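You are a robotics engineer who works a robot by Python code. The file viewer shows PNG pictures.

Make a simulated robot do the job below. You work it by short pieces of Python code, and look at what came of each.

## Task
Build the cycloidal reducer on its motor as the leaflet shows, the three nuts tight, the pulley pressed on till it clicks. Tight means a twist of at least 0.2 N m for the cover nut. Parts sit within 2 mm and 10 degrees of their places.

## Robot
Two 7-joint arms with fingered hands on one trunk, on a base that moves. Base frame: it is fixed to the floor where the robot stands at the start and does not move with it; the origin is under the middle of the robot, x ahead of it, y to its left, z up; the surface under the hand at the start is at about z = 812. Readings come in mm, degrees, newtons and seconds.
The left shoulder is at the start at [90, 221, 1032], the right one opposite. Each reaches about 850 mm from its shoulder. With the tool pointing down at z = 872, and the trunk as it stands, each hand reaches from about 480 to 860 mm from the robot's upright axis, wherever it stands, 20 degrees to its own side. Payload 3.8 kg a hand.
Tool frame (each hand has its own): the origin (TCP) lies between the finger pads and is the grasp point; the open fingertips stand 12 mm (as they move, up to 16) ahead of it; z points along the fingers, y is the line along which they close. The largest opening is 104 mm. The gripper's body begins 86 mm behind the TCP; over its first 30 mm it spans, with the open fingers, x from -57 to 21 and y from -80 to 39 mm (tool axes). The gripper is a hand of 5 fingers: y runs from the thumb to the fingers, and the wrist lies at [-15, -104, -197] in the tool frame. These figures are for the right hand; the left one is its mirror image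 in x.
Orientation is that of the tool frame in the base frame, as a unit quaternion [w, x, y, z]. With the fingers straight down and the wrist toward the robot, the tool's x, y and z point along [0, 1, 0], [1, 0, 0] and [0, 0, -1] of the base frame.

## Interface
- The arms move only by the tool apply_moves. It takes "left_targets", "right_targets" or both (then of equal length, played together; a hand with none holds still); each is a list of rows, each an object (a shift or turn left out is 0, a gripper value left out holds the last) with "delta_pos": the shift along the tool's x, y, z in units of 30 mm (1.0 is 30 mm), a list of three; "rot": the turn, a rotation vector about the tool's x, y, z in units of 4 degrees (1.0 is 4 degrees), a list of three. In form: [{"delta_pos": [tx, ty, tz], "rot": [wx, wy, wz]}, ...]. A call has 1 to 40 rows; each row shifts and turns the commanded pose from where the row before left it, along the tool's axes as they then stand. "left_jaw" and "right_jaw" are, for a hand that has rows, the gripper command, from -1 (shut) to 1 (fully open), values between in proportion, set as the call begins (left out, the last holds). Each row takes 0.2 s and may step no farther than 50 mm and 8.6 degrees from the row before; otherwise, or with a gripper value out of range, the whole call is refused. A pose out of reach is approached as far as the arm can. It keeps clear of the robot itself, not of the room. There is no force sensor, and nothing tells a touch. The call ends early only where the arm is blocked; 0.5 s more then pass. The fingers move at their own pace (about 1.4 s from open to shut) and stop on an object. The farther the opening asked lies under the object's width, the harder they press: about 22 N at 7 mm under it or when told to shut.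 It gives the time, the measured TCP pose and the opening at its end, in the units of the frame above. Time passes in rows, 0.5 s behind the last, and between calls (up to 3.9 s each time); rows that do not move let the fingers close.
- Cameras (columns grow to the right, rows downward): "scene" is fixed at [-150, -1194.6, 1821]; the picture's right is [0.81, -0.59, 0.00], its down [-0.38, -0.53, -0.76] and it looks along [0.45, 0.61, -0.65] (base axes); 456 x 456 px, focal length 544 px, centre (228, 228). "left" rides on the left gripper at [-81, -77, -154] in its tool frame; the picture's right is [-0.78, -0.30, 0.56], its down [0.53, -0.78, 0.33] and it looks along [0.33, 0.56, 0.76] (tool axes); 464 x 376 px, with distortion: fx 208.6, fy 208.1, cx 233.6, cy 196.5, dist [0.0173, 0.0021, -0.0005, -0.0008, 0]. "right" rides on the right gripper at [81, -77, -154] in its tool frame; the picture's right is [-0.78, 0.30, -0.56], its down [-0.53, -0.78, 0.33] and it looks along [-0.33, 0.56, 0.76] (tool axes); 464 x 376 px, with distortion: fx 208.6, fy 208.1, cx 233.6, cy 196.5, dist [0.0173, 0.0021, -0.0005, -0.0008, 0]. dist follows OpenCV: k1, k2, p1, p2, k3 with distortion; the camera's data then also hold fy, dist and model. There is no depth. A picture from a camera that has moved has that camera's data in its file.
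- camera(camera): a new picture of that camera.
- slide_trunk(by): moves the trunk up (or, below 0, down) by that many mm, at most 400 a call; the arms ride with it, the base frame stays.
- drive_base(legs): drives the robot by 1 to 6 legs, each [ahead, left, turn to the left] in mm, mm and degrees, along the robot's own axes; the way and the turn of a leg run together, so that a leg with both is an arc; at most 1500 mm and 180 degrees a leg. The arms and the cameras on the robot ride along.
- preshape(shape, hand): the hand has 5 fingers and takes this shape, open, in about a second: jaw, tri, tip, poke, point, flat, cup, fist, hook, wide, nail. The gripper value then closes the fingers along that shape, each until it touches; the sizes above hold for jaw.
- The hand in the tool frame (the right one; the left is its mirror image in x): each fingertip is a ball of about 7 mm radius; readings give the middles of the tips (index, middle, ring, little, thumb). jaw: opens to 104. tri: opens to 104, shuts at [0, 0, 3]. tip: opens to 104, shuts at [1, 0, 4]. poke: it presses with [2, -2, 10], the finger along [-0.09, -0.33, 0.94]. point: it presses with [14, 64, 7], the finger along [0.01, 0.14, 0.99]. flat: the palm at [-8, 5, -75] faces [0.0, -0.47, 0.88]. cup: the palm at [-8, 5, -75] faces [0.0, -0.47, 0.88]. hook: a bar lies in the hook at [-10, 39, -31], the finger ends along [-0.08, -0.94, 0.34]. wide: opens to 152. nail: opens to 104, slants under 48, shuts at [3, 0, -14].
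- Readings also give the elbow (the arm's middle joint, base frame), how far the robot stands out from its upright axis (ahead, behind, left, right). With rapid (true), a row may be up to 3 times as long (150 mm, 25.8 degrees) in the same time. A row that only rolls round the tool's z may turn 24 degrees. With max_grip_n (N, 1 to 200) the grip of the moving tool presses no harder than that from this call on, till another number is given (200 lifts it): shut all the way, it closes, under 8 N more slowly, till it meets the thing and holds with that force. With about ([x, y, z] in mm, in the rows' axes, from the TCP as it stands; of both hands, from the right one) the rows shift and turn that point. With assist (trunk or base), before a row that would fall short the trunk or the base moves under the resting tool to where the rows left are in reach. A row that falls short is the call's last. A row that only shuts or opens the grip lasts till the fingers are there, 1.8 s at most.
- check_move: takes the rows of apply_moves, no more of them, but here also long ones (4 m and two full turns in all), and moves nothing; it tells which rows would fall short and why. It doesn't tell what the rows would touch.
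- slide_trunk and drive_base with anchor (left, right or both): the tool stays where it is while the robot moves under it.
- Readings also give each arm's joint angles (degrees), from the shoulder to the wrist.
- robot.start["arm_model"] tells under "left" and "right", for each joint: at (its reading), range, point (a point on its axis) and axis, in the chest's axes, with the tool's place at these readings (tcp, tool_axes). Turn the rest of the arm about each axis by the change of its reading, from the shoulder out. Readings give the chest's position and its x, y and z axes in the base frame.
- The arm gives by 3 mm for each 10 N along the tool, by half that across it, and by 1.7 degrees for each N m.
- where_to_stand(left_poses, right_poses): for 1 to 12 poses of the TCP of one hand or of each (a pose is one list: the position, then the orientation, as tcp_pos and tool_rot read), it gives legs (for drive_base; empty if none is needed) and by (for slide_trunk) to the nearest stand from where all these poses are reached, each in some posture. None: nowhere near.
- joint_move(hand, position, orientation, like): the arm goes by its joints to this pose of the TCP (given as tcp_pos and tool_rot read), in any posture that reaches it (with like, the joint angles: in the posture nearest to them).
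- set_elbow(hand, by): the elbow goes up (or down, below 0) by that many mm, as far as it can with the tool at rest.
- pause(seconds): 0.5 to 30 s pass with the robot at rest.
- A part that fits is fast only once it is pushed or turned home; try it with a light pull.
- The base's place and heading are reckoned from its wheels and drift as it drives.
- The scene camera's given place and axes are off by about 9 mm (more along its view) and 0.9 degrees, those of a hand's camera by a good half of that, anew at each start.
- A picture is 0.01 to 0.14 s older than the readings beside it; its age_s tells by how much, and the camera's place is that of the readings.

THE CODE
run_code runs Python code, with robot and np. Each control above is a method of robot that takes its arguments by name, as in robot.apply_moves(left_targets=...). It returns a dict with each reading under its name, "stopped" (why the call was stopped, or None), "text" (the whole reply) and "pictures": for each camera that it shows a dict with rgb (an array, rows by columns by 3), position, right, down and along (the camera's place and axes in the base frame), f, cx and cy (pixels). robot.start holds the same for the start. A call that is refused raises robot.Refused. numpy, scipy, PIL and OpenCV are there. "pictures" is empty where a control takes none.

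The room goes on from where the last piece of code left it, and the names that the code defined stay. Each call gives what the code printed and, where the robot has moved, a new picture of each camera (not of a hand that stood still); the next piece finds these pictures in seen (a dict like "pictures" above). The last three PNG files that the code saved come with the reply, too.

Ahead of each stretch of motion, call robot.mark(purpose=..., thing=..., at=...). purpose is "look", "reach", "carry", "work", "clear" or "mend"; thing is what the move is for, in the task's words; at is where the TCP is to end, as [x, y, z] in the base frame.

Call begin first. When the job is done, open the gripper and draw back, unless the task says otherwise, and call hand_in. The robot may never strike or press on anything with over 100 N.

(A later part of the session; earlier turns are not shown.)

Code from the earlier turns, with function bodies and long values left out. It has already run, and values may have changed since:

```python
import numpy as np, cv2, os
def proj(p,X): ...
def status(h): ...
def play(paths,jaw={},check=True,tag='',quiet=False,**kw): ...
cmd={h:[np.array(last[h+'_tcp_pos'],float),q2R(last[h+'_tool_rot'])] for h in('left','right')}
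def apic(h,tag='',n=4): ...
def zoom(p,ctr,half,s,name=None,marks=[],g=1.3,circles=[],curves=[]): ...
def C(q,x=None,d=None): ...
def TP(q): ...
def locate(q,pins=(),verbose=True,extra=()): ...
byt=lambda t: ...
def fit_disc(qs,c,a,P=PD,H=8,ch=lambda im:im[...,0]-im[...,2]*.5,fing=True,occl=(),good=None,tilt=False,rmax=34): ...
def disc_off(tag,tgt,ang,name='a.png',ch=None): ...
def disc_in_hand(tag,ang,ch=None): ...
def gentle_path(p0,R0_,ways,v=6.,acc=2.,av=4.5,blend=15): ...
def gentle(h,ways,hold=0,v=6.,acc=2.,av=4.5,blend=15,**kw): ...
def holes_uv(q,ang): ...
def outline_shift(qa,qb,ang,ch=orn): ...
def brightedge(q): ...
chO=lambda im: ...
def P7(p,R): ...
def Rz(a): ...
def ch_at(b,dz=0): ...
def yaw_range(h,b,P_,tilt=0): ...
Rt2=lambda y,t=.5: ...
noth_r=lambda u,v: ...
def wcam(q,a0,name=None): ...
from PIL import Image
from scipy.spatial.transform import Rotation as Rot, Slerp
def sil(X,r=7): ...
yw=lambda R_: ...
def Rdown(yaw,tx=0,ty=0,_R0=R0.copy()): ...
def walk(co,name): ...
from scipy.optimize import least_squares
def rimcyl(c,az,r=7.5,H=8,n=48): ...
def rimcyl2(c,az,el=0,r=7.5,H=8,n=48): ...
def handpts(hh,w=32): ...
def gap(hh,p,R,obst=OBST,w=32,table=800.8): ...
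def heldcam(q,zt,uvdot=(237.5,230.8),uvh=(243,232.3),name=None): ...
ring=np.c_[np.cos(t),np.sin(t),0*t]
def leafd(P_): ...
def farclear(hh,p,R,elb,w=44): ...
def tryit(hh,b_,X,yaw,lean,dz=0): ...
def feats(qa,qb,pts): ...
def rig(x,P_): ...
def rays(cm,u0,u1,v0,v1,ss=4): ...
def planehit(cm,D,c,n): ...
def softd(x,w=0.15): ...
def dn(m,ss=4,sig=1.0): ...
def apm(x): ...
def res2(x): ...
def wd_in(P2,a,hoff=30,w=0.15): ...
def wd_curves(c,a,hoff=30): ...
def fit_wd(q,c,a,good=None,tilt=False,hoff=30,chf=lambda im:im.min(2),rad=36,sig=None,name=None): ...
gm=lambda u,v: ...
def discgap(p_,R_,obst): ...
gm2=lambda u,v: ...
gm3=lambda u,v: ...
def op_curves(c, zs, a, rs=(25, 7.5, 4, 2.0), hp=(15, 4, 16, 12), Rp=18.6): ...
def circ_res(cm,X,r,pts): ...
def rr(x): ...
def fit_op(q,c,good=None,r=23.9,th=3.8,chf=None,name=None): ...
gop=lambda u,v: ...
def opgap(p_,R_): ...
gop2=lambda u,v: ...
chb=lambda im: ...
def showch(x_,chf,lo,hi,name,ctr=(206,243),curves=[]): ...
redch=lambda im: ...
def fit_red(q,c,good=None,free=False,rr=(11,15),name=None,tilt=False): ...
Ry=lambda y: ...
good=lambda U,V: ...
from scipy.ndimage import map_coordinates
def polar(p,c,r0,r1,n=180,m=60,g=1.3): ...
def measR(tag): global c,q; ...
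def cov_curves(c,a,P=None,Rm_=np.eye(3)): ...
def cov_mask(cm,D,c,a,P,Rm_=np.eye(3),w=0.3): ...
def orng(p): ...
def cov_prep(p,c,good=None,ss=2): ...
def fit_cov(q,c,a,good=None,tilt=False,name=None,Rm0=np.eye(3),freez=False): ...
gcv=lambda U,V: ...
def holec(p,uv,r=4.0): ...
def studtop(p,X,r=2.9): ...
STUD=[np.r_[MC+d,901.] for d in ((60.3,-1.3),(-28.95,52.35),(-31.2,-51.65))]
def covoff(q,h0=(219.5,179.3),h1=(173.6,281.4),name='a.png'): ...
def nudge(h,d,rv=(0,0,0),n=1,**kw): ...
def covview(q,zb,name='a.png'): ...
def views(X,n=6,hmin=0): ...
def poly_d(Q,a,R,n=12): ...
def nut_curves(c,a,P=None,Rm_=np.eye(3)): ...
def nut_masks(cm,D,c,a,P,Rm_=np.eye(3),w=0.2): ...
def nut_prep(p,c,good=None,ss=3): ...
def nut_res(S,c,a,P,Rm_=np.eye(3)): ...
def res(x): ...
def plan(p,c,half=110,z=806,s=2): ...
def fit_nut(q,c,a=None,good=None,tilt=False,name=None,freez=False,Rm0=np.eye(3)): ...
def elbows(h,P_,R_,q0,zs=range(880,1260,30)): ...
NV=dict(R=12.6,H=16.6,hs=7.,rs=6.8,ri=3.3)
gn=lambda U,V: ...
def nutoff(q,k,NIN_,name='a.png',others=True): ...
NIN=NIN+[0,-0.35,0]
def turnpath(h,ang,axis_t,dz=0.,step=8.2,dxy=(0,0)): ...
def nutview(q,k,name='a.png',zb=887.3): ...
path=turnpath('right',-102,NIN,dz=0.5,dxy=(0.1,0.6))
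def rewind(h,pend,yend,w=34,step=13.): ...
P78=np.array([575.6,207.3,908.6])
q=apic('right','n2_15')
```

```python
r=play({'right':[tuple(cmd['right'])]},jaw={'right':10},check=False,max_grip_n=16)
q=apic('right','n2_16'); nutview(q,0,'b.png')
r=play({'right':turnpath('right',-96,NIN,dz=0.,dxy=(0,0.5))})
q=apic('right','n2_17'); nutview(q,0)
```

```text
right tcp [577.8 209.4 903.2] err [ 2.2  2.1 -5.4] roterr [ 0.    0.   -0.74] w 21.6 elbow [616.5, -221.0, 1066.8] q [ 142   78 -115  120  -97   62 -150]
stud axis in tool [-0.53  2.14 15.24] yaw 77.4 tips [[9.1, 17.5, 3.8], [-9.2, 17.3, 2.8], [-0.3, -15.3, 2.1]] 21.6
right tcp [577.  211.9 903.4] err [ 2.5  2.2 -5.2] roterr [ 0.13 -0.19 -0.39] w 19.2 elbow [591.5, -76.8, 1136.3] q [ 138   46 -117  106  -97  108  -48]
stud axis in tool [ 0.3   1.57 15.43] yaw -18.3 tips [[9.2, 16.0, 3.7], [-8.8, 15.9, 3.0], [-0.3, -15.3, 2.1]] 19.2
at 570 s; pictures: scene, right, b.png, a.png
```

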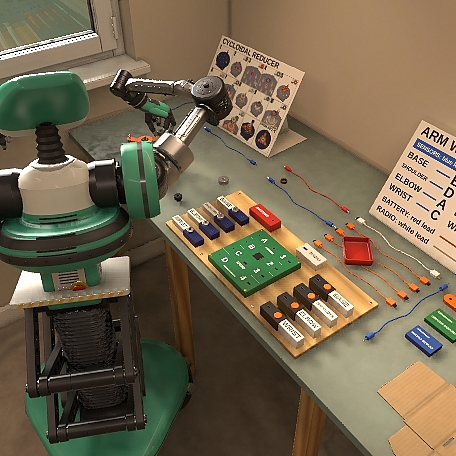

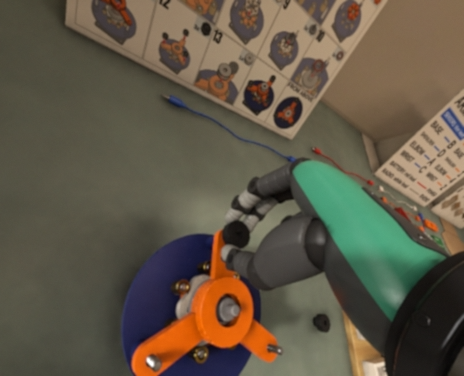

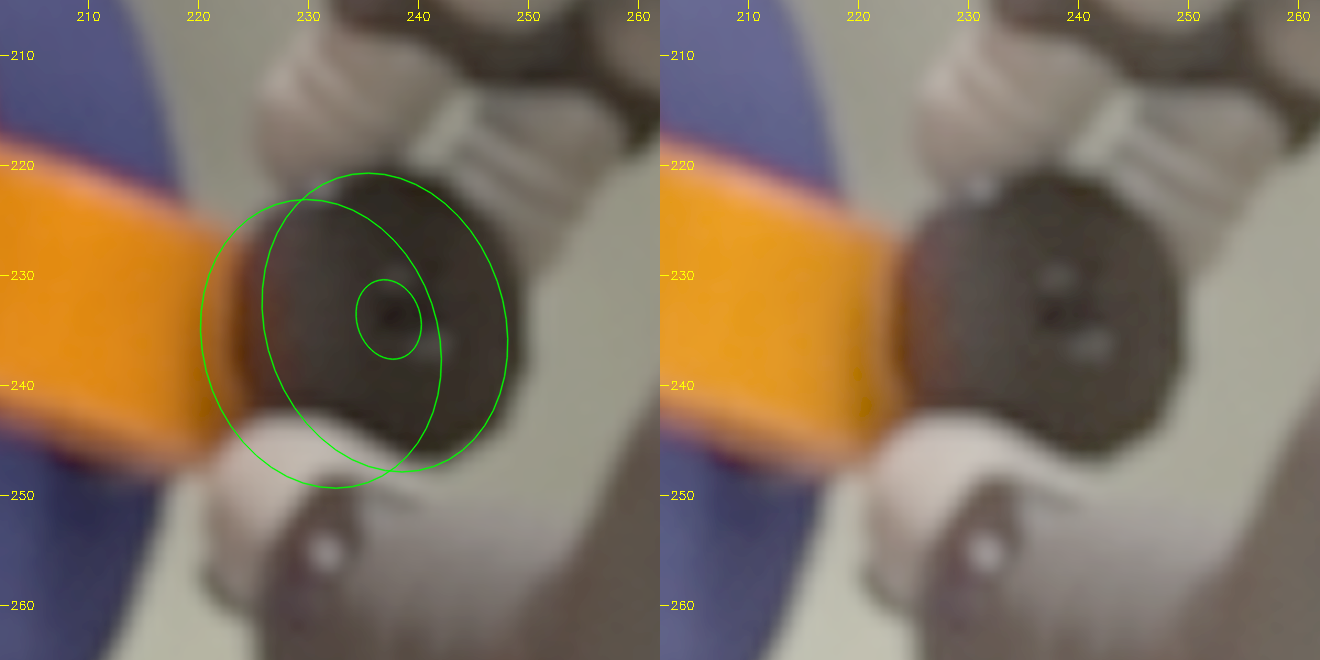

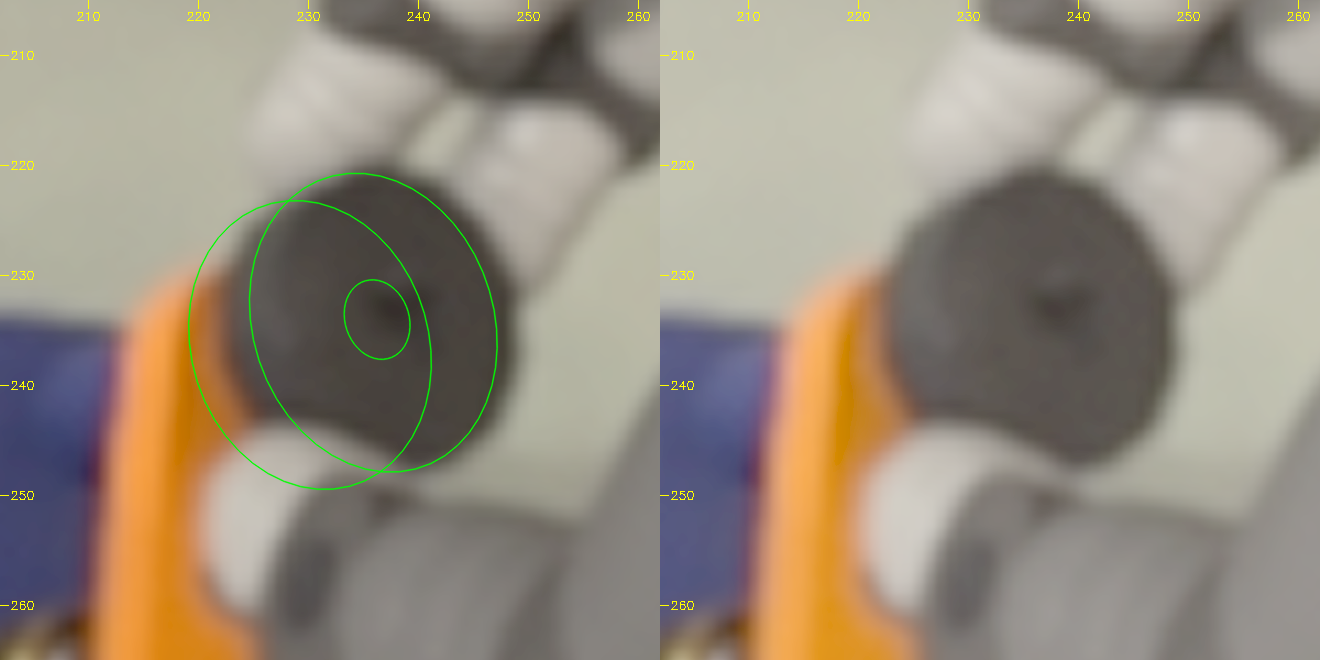

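```python
r=play({'right':turnpath('right',-96,NIN,dz=0.,dxy=(0.1,0.3))})
q=apic('right','n2_18'); nutview(q,0)
```

```text
right tcp [579.1 212.4 901.5] err [ 2.5  1.5 -7.1] roterr [-0.41 -0.26 -0.71] w 19.1 elbow [555.3, -10.2, 1142.0] q [ 136   30 -132   64  -43  115   21]
stud axis in tool [-0.57  1.27 15.25] yaw -114.6 tips [[9.2, 16.0, 3.7], [-8.8, 15.9, 3.0], [-0.3, -15.3, 2.1]] 19.1
at 573 s; pictures: scene, right, a.png
```

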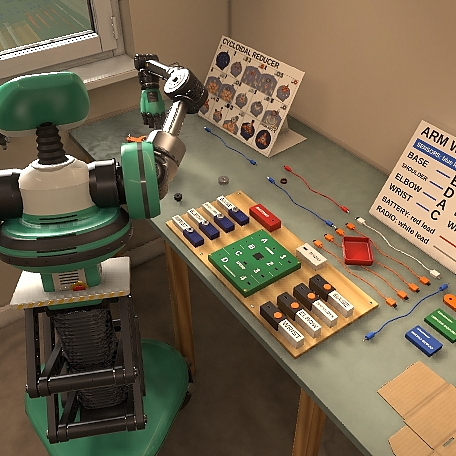

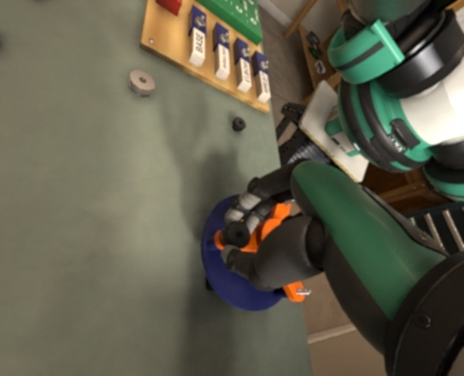

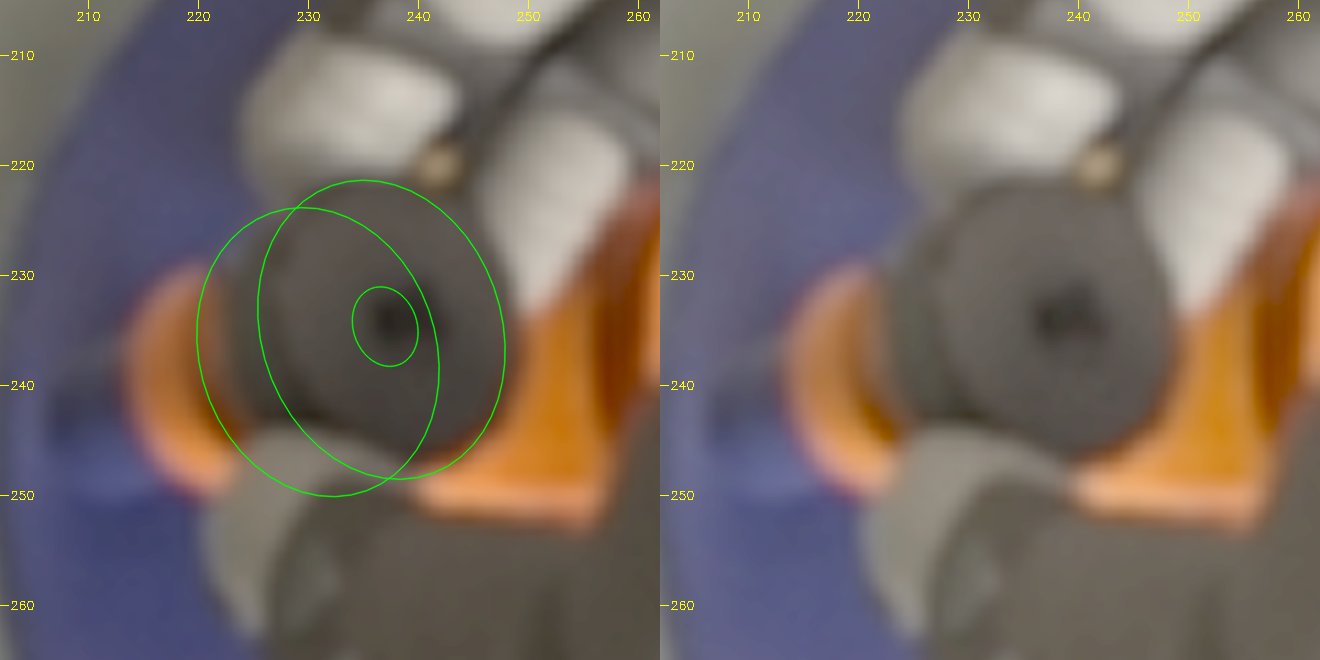

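```python
def reg(pa,pb,mask):
    V,U=np.nonzero(mask); A_=pa['rgb'].astype(float); B_=pb['rgb'].astype(float); y=A_[V,U]
    def res(x):
        b=np.stack([map_coordinates(B_[...,k],[V+x[1],U+x[0]],order=3) for k in range(3)],-1); k=(b*y).sum()/(b*b).sum(); return (k*b-y).ravel()
    return least_squares(res,[0.01,0.01],loss='soft_l1',f_scale=3).x
UU,VV=np.meshgrid(np.arange(464),np.arange(376)); box=lambda u0,u1,v0,v1:(UU>=u0)&(UU<=u1)&(VV>=v0)&(VV<=v1)
for ta,tb,ma,mn in (('n2_14','n2_18',box(208,218,228,250),box(244,251,236,244)|box(219,225,230,240)),('n2_13','n2_17',box(206,217,232,244),box(244,252,234,244)|box(220,226,222,240))):
    a_=reg(byt(ta),byt(tb),ma); n_=reg(byt(ta),byt(tb),mn); print(a_.round(2),n_.round(2),(n_-a_).round(2))
print(proj(C(q),STUD[0]+[0,0,4])-proj(C(q),STUD[0]+[0,0,3]))
def nutfit(q,k,good,name=None):
    """height of a nut on stud k, from its outline against a smooth background"""
    c_=np.r_[STUD[k][:2],890.]; cm,D,y,ok,sg,ss,gu,gv=nut_prep(q,c_,good)
    def res(x):
        top,hole,side,stem=[dn(m,ss,sg) for m in nut_masks(cm,D,c_+[0,0,x[0]],x[1],NV)]; m=top+hole+side
        A_=np.stack([m,m*gu,m*gv,1-m,(1-m)*gu,(1-m)*gv],-1)[ok]; Y=y[ok]; k_=np.linalg.lstsq(A_,Y,rcond=None)[0]; return (A_@k_-Y).ravel()
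    o=min([least_squares(res,[0,a0],loss='soft_l1',f_scale=3) for a0 in (0,10,20)],key=lambda o:o.cost)
    return round(890+o.x[0],2),round(o.x[1]%30,1)
for t in ('n2_11','n2_12','n2_13','n2_15','n2_16','n2_17'): print(t,nutfit(byt(t),0,lambda U,V:(U>243)&(V>234)&(V<248)&(U<254)),yw(TP(byt(t))[1]))
```

```text
[ 0.79 -0.04] [0.49 0.11] [-0.3   0.15]
[ 0.35 -0.55] [-0.28 -0.53] [-0.64  0.02]
[ 0.62872751 -0.22307785]
n2_11 (np.float64(891.86), np.float64(6.5)) 77.9
n2_12 (np.float64(890.86), np.float64(5.9)) 77.8
n2_13 (np.float64(891.21), np.float64(5.1)) -12.2
n2_15 (np.float64(890.31), np.float64(23.1)) 77.6
n2_16 (np.float64(890.52), np.float64(24.5)) 77.4
n2_17 (np.float64(890.67), np.float64(20.1)) -18.3
at 573 s; pictures: none, as the robot has not moved
```

```python
gfit=lambda U,V:(U>243)&(V>234)&(V<248)&(U<254)
r=rewind('right',P78,78)
q=apic('right','n2_19'); nutview(q,0,'b.png'); print('open',nutfit(q,0,gfit),'expected angle',(20.1-96.3)%30)
r=play({'right':[tuple(cmd['right'])]},jaw={'right':10},check=False,max_grip_n=16,quiet=True)
r=play({'right':turnpath('right',-100,NIN,dz=-0.3,dxy=(0,0.5))})
q=apic('right','n2_20'); nutview(q,0); print(nutfit(q,0,gfit))
```

```text
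right tcp [577.6 208.  903. ] err [ 2.   0.7 -5.6] roterr [-0.13 -0.1  -0.29] w 35.5 elbow [617.8, -219.1, 1069.6] q [ 142   78 -115  120  -97   62 -151]
stud axis in tool [-0.67  2.99 16.41] yaw 77.8 tips [[8.6, 24.5, 3.9], [-8.5, 23.3, 3.5], [0.0, -24.8, 2.5]] 35.5
open (np.float64(890.02), np.float64(18.5)) expected angle 13.800000000000011
right tcp [576.1 211.3 901.5] err [ 1.6  1.5 -6.8] roterr [ 0.19 -0.28 -0.33] w 21.4 elbow [587.2, -69.2, 1142.0] q [ 140   44 -118  104  -94  108  -44]
stud axis in tool [ 0.37  2.04 15.57] yaw -22.3 tips [[9.7, 17.1, 2.8], [-8.4, 16.9, 3.3], [0.5, -16.3, 1.4]] 21.4
(np.float64(889.72), np.float64(17.3))
at 584 s; pictures: scene, right, b.png, a.png
```

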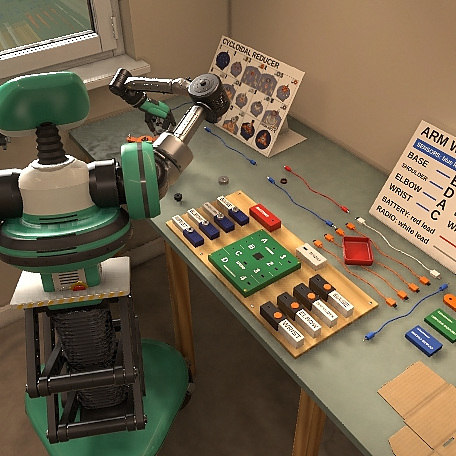

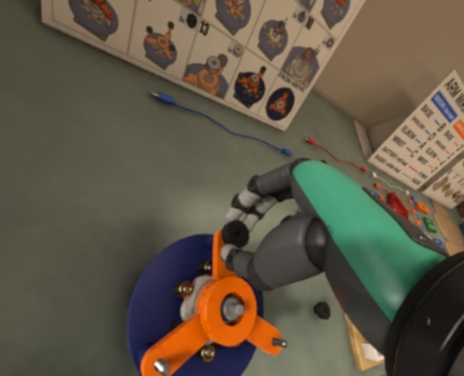

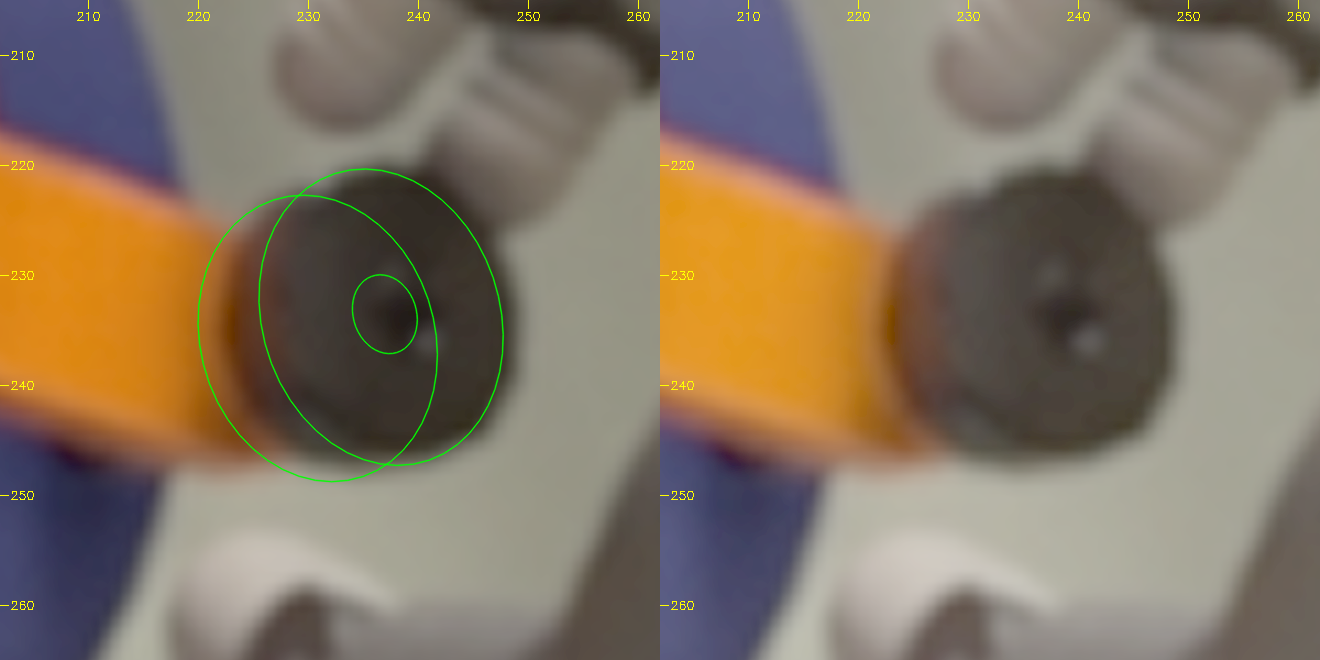

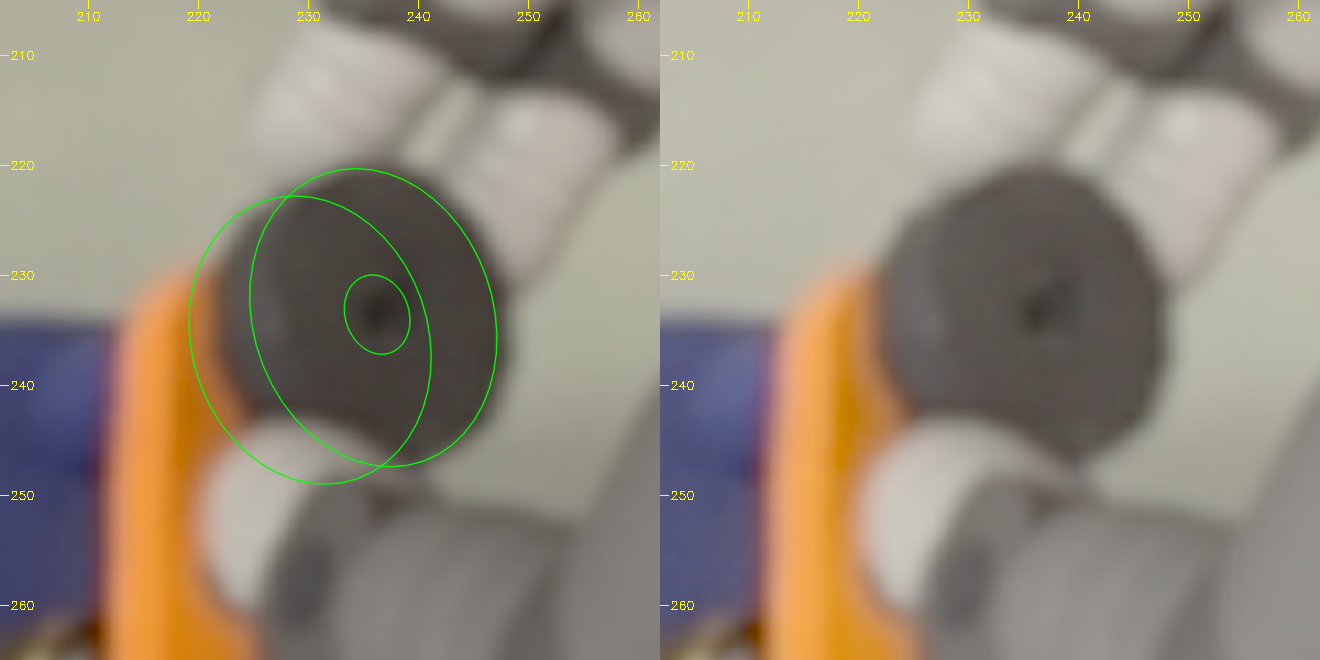

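```python
r=play({'right':turnpath('right',-45,NIN,dz=0,dxy=(0,0.2))})
q=apic('right','n2_21'); nutview(q,0); print(nutfit(q,0,gfit),'free:',(17.3-45)%30)
Image.fromarray(np.hstack([zoom(byt('n2_20'),(236,235),22,15,g=1.6),zoom(q,(236,235),22,15,g=1.6)])).save('b.png')
```

```text
right tcp [577.4 212.2 903.6] err [ 2.1  1.4 -4.7] roterr [-0.02  0.11 -0.63] w 21.3 elbow [560.3, -22.2, 1149.6] q [ 138   33 -125   81  -69  115  -13]
stud axis in tool [ 0.1   0.93 15.93] yaw -67.6 tips [[8.4, 16.2, 2.5], [-8.9, 15.7, 3.2], [0.5, -16.3, 1.4]] 21.3
(np.float64(904.72), np.float64(12.6)) free: 2.3000000000000007
at 585 s; pictures: scene, right, a.png, b.png
```

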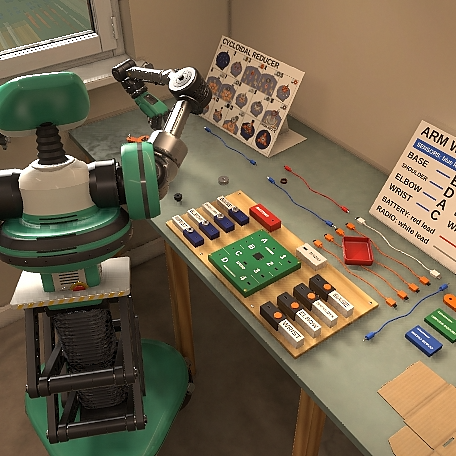

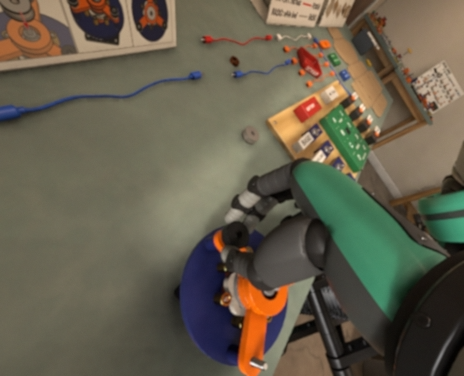

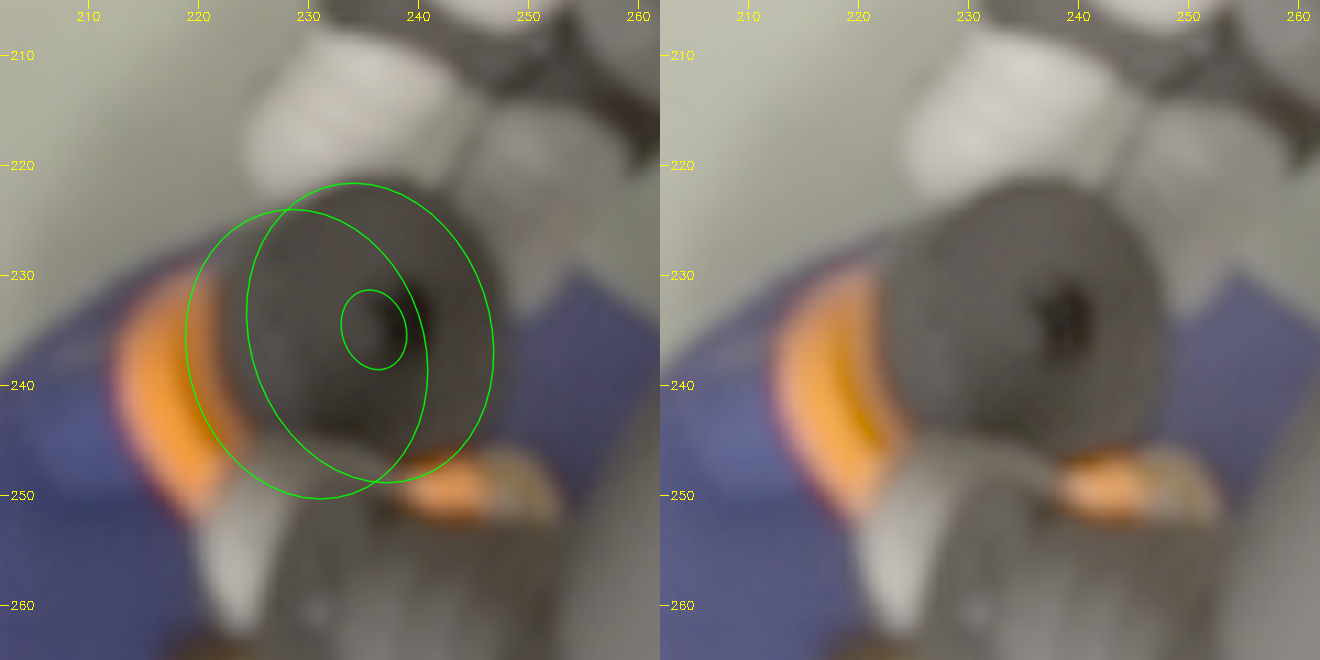

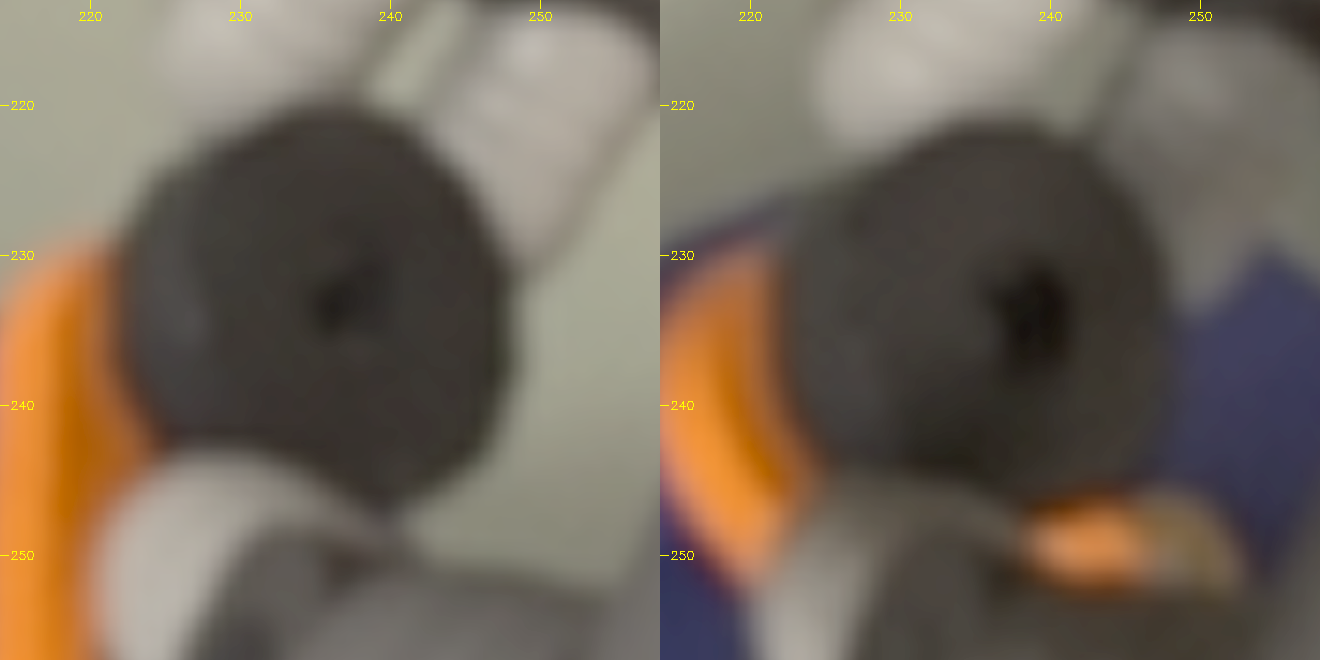

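```python
r=play({'right':turnpath('right',-47,NIN,dz=0,dxy=(0.1,0.1))})
q=apic('right','n2_22'); nutview(q,0,'b.png')
for ta,tb in (('n2_14','n2_18'),('n2_18','n2_22')):
    a_=reg(byt(ta),byt(tb),box(208,218,228,250)); n_=reg(byt(ta),byt(tb),box(244,251,236,244)|box(219,225,230,240)); print(a_.round(2),n_.round(2),(n_-a_).round(2))
```

```text
right tcp [577.8 211.5 902.1] err [ 1.2  0.6 -6.2] roterr [-0.18 -0.31 -0.71] w 21.1 elbow [553.0, -9.2, 1142.9] q [ 137   31 -133   65  -42  114   21]
stud axis in tool [-1.08  1.03 15.68] yaw -114.6 tips [[8.7, 14.8, 2.3], [-8.9, 15.7, 3.2], [-0.8, -17.0, 2.2]] 21.1
[ 0.79 -0.04] [0.49 0.11] [-0.3   0.15]
[-0.24  0.62] [-0.54  0.67] [-0.29  0.04]
at 587 s; pictures: scene, right, b.png
```

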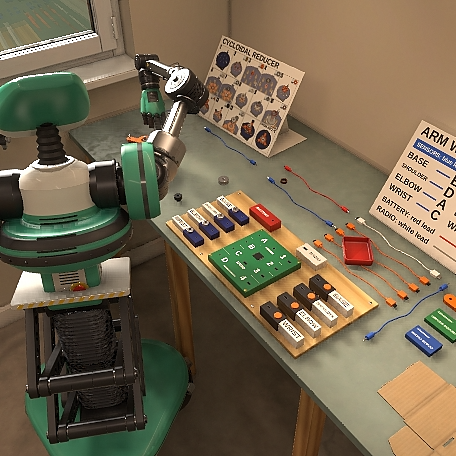

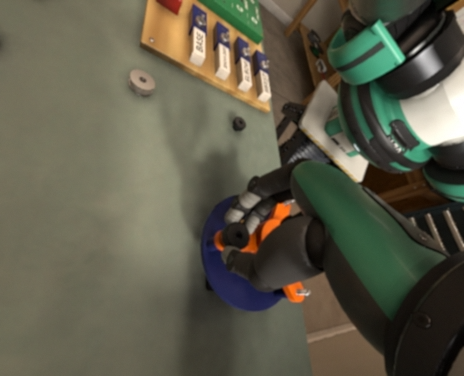

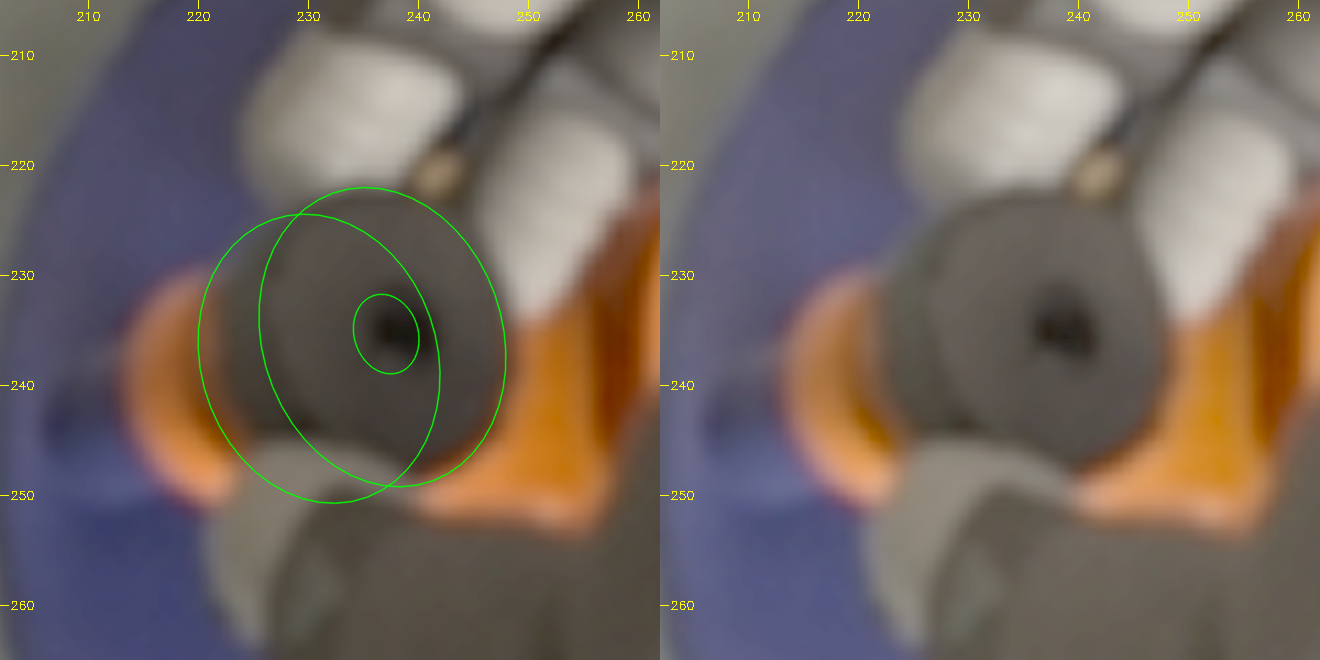

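```python
P78=np.array([575.9,207.9,908.2])
r=rewind('right',P78,78)
q=apic('right','n2_23'); locate(q,verbose=False); print('open',nutfit(q,0,gfit),'expected angle',(17.3-92.3)%30)
r=play({'right':[tuple(cmd['right'])]},jaw={'right':10},check=False,max_grip_n=16,quiet=True)
q=apic('right','n2_24'); nutview(q,0,'b.png'); print('closed',nutfit(q,0,gfit))
r=play({'right':turnpath('right',-105,NIN,dz=-0.2,dxy=(0,0.3))})
q=apic('right','n2_25'); nutview(q,0); print(nutfit(q,0,gfit))
```

```text
right tcp [576.5 208.1 902.6] err [ 0.6  0.2 -5.6] roterr [-0.24 -0.09 -0.52] w 33.9 elbow [616.9, -220.1, 1069.5] q [ 142   78 -115  120  -97   62 -150]
open (np.float64(889.32), np.float64(18.5)) expected angle 15.0
stud axis in tool [-1.03  2.43 15.39] yaw 77.6 tips [[8.8, 17.1, 3.2], [-8.1, 18.3, 4.3], [0.6, -16.2, 1.9]] 21.8
closed (np.float64(889.37), np.float64(15.9))
right tcp [575.5 210.6 902.4] err [ 0.6  0.3 -5.6] roterr [ 0.06 -0.1  -0.74] w 21.4 elbow [579.9, -61.0, 1148.7] q [ 140   42 -120  101  -91  108  -40]
stud axis in tool [ 0.51  1.07 15.16] yaw -27.7 tips [[9.3, 16.5, 4.4], [-9.1, 16.2, 3.3], [1.0, -16.6, 1.8]] 21.4
(np.float64(889.86), np.float64(6.7))
at 597 s; pictures: scene, right, b.png, a.png
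```

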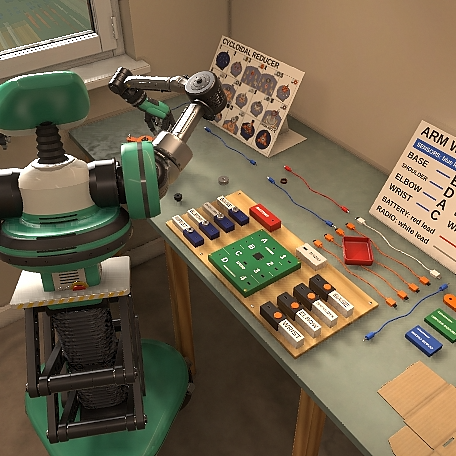

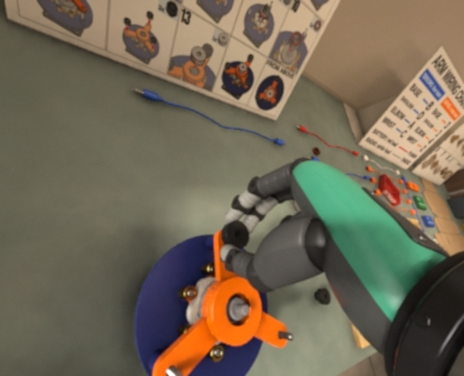

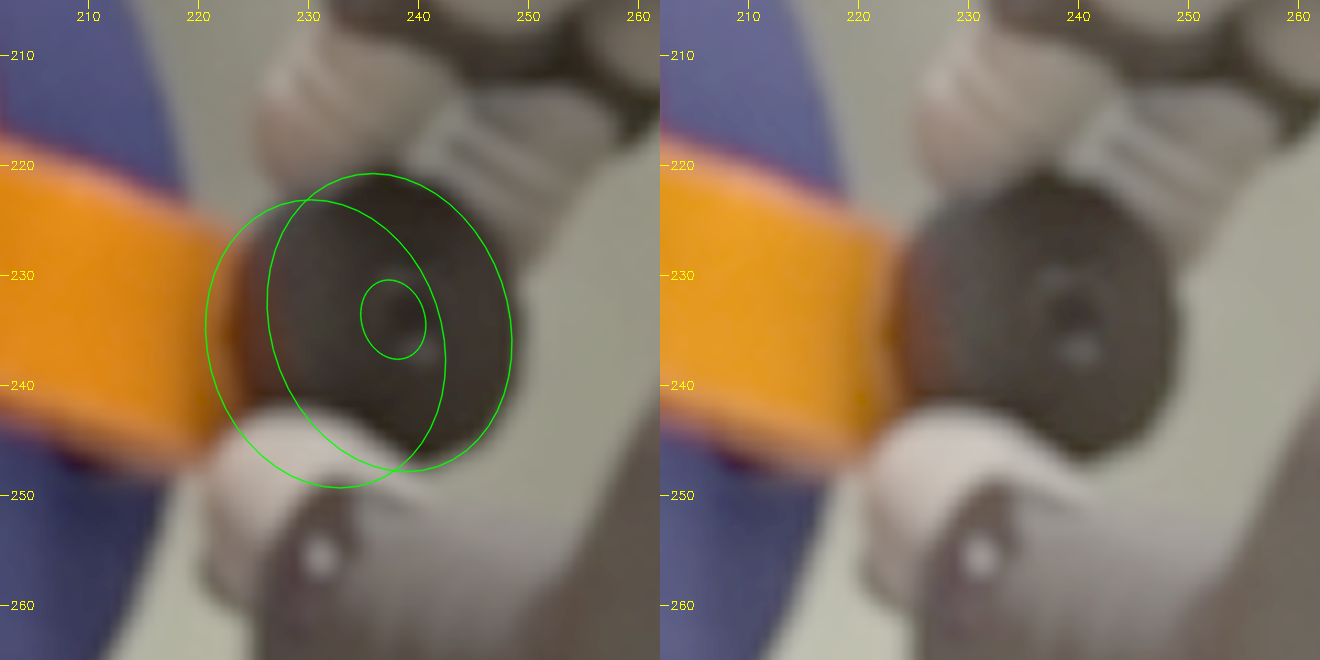

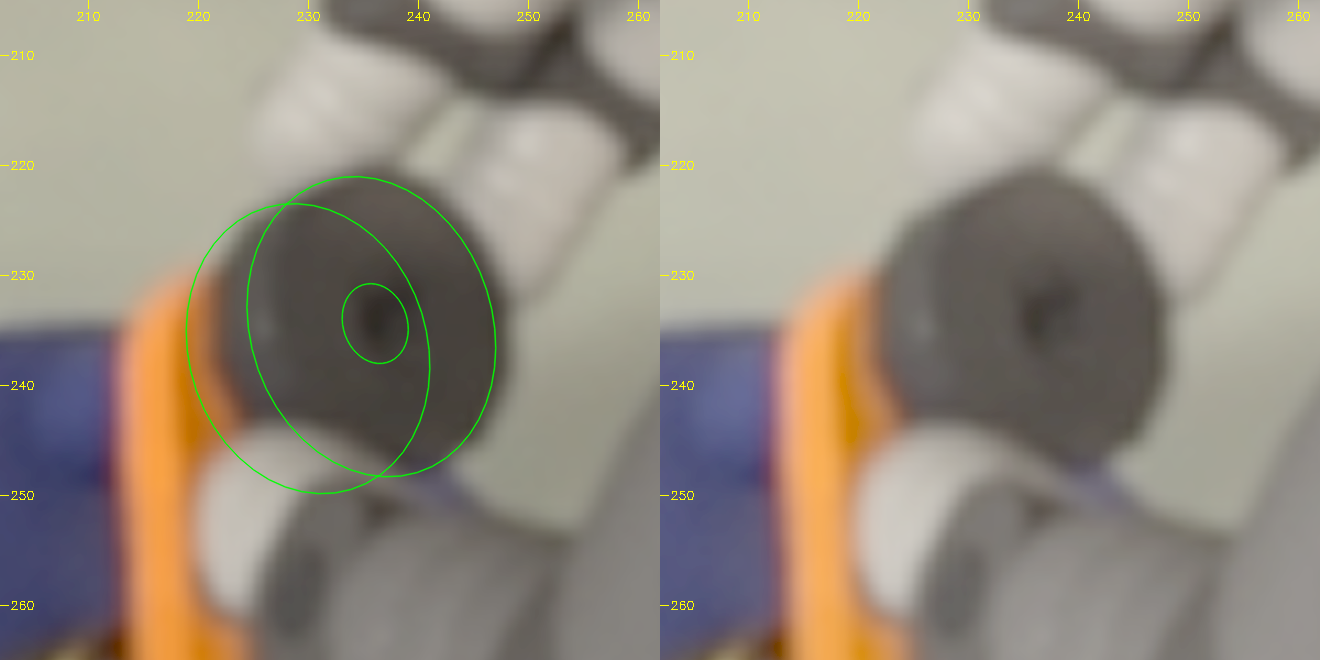

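```python
r=play({'right':turnpath('right',-87,NIN,dz=0,dxy=(0.2,0.4))})
q=apic('right','n2_26'); nutview(q,0,'b.png')
for ta,tb in (('n2_22','n2_26'),):
    a_=reg(byt(ta),byt(tb),box(208,218,228,250)); n_=reg(byt(ta),byt(tb),box(244,251,236,244)|box(219,225,230,240)); print(a_.round(2),n_.round(2),(n_-a_).round(2))
```

```text
right tcp [576.8 211.8 902.7] err [-0.2  0.4 -5.3] roterr [-0.27 -0.18 -0.49] w 19.4 elbow [555.7, -11.3, 1142.5] q [ 137   30 -133   65  -43  115   21]
stud axis in tool [-0.93  0.28 15.58] yaw -114.4 tips [[9.3, 15.0, 2.4], [-9.4, 15.4, 3.1], [-1.4, -17.4, 1.6]] 19.4
[-0.01  0.39] [-0.2   0.55] [-0.19  0.16]
at 600 s; pictures: scene, right, b.png
```

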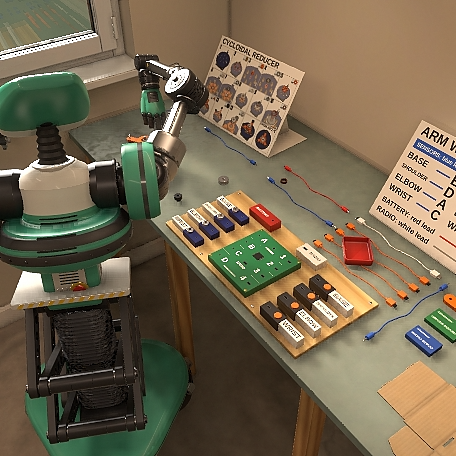

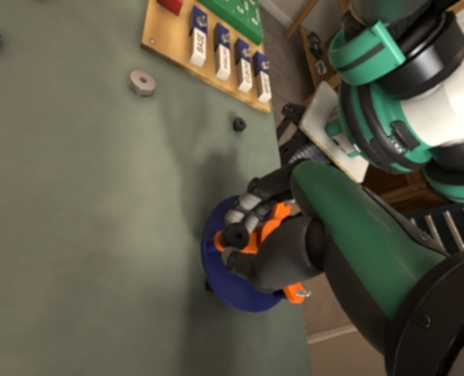

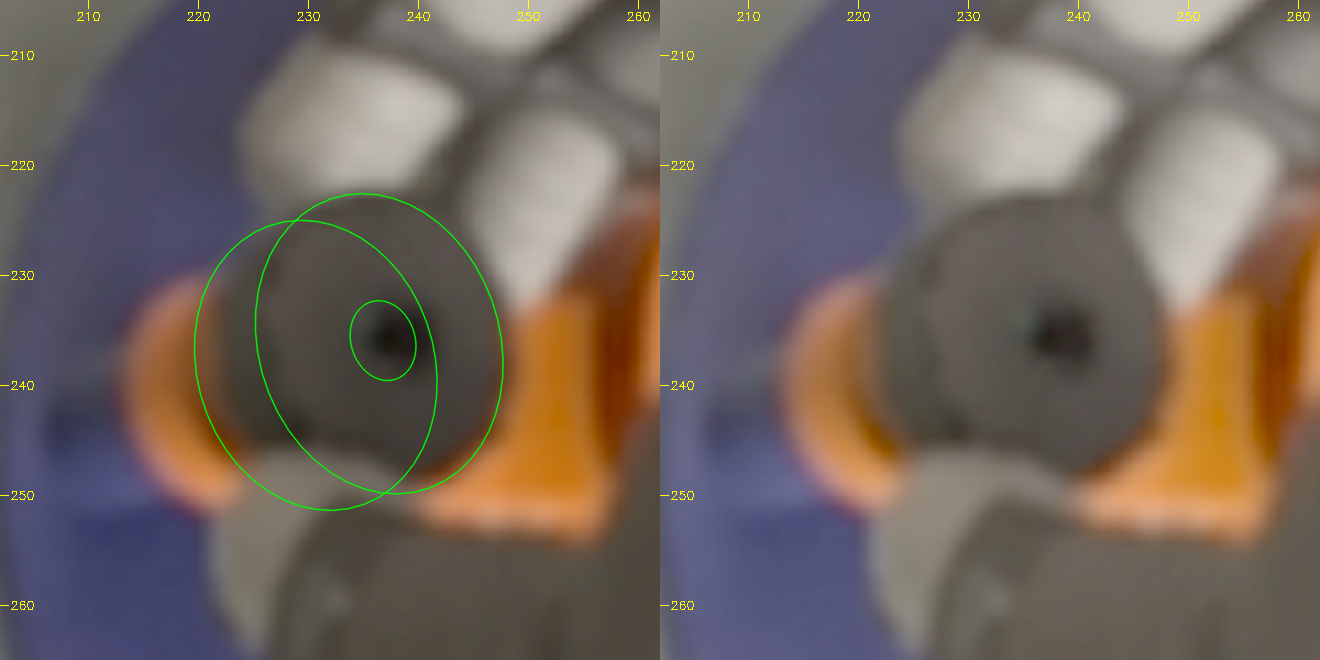

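```python
P78=np.array([576.9,209.0,907.8])
r=rewind('right',P78,78)
q=apic('right','n2_27'); locate(q,verbose=False); print('open',nutfit(q,0,gfit),'expected angle',(15.9-192)%30)
r=play({'right':[tuple(cmd['right'])]},jaw={'right':8},check=False,max_grip_n=200,quiet=True)
q=apic('right','n2_28'); nutview(q,0,'b.png'); print('closed',nutfit(q,0,gfit)); status('right')
r=play({'right':turnpath('right',-45,NIN,dz=-0.1,dxy=(0,0.1))})
q=apic('right','n2_29'); nutview(q,0); print(nutfit(q,0,gfit))
```

```text
right tcp [579.4 208.9 904.8] err [ 2.5 -0.1 -3. ] roterr [-0.25 -0.2  -0.52] w 35.8 elbow [616.8, -222.2, 1072.1] q [ 141   78 -115  119  -97   62 -150]
open (np.float64(889.03), np.float64(17.5)) expected angle 3.9000000000000057
stud axis in tool [-0.14  2.61 16.66] yaw 77.4 tips [[8.3, 18.1, 3.7], [-8.1, 16.6, 2.6], [0.3, -15.6, 2.1]] 20.4
closed (np.float64(889.1), np.float64(17.3))
right tcp [579.3 208.1 903.9] err [ 2.4 -0.9 -3.9] roterr [-0.13 -0.1  -0.63] w 20.4 elbow [613.7, -221.4, 1067.5] q [ 141   78 -115  120  -97   62 -150]
right tcp [575.  209.7 903.2] err [-1.  -0.1 -4.5] roterr [-0.11 -0.2  -0.64] w 20.5 elbow [613.0, -165.8, 1106.0] q [ 143   65 -118  122 -112   84  -94]
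stud axis in tool [-0.04  2.52 16.1 ] yaw 32.4 tips [[9.4, 17.1, 4.5], [-9.9, 15.9, 2.9], [0.3, -15.6, 2.1]] 20.5
(np.float64(889.1), np.float64(3.6))
at 609 s; pictures: scene, right, b.png, a.png
```

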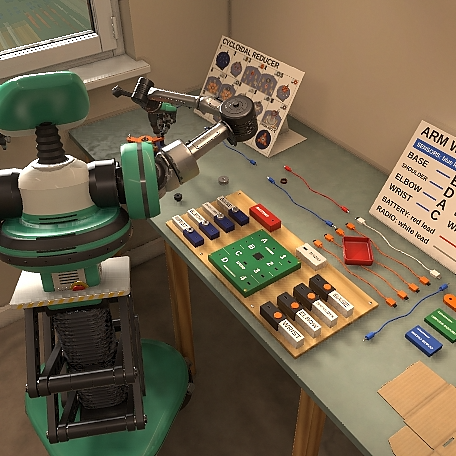

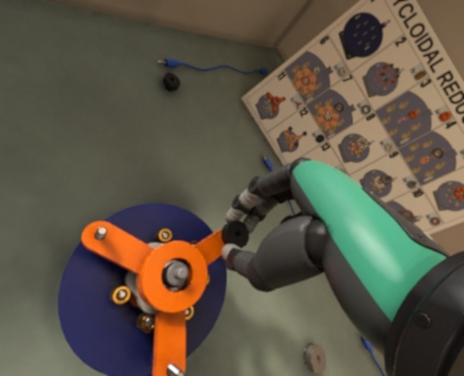

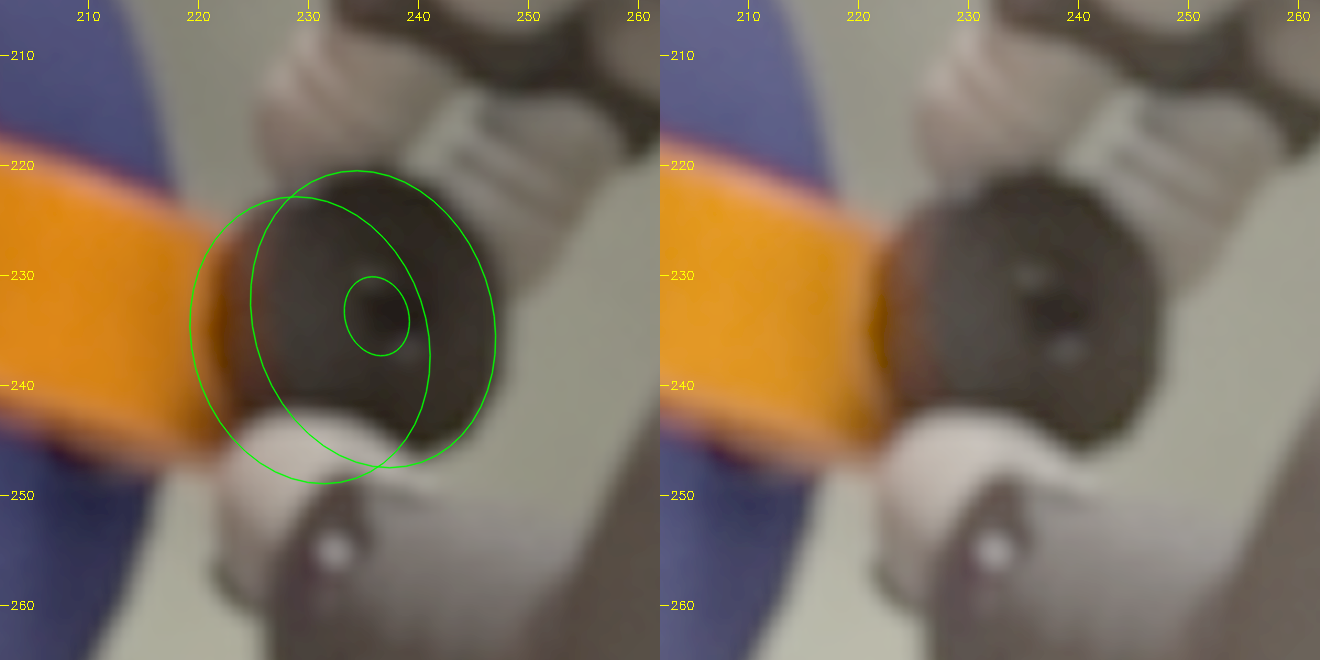

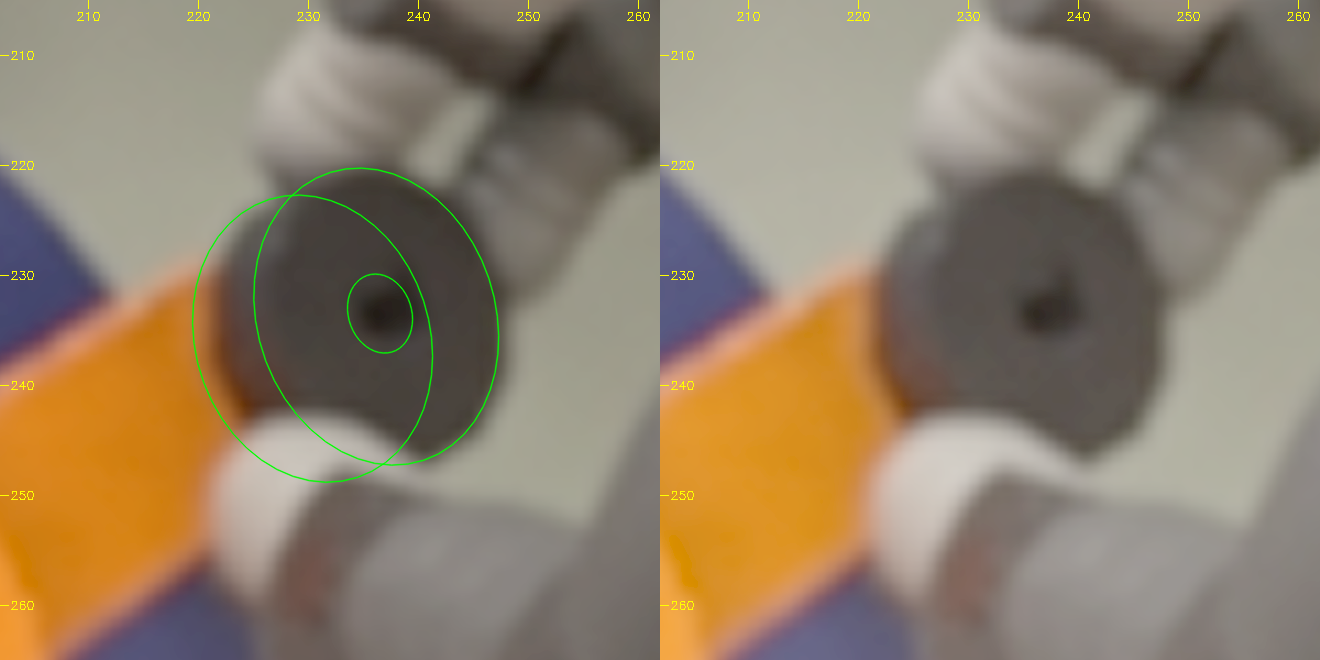

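```python
r=play({'right':turnpath('right',-45,NIN,dz=-0.1,dxy=(0.2,0.1))})
q=apic('right','n2_30'); nutview(q,0); print(nutfit(q,0,gfit),'free',(3.6-45)%30)
```

```text
right tcp [577.6 211.5 902.5] err [ 1.6  0.5 -5.1] roterr [ 0.06 -0.25 -0.34] w 20.1 elbow [593.3, -85.6, 1133.5] q [ 141   48 -118  108  -99  106  -53]
stud axis in tool [-0.27  1.65 15.87] yaw -12.3 tips [[9.2, 15.9, 4.1], [-9.9, 15.9, 2.9], [-0.3, -16.2, 1.8]] 20.1
(np.float64(889.44), np.float64(26.9)) free 18.6
at 611 s; pictures: scene, right, a.png
```

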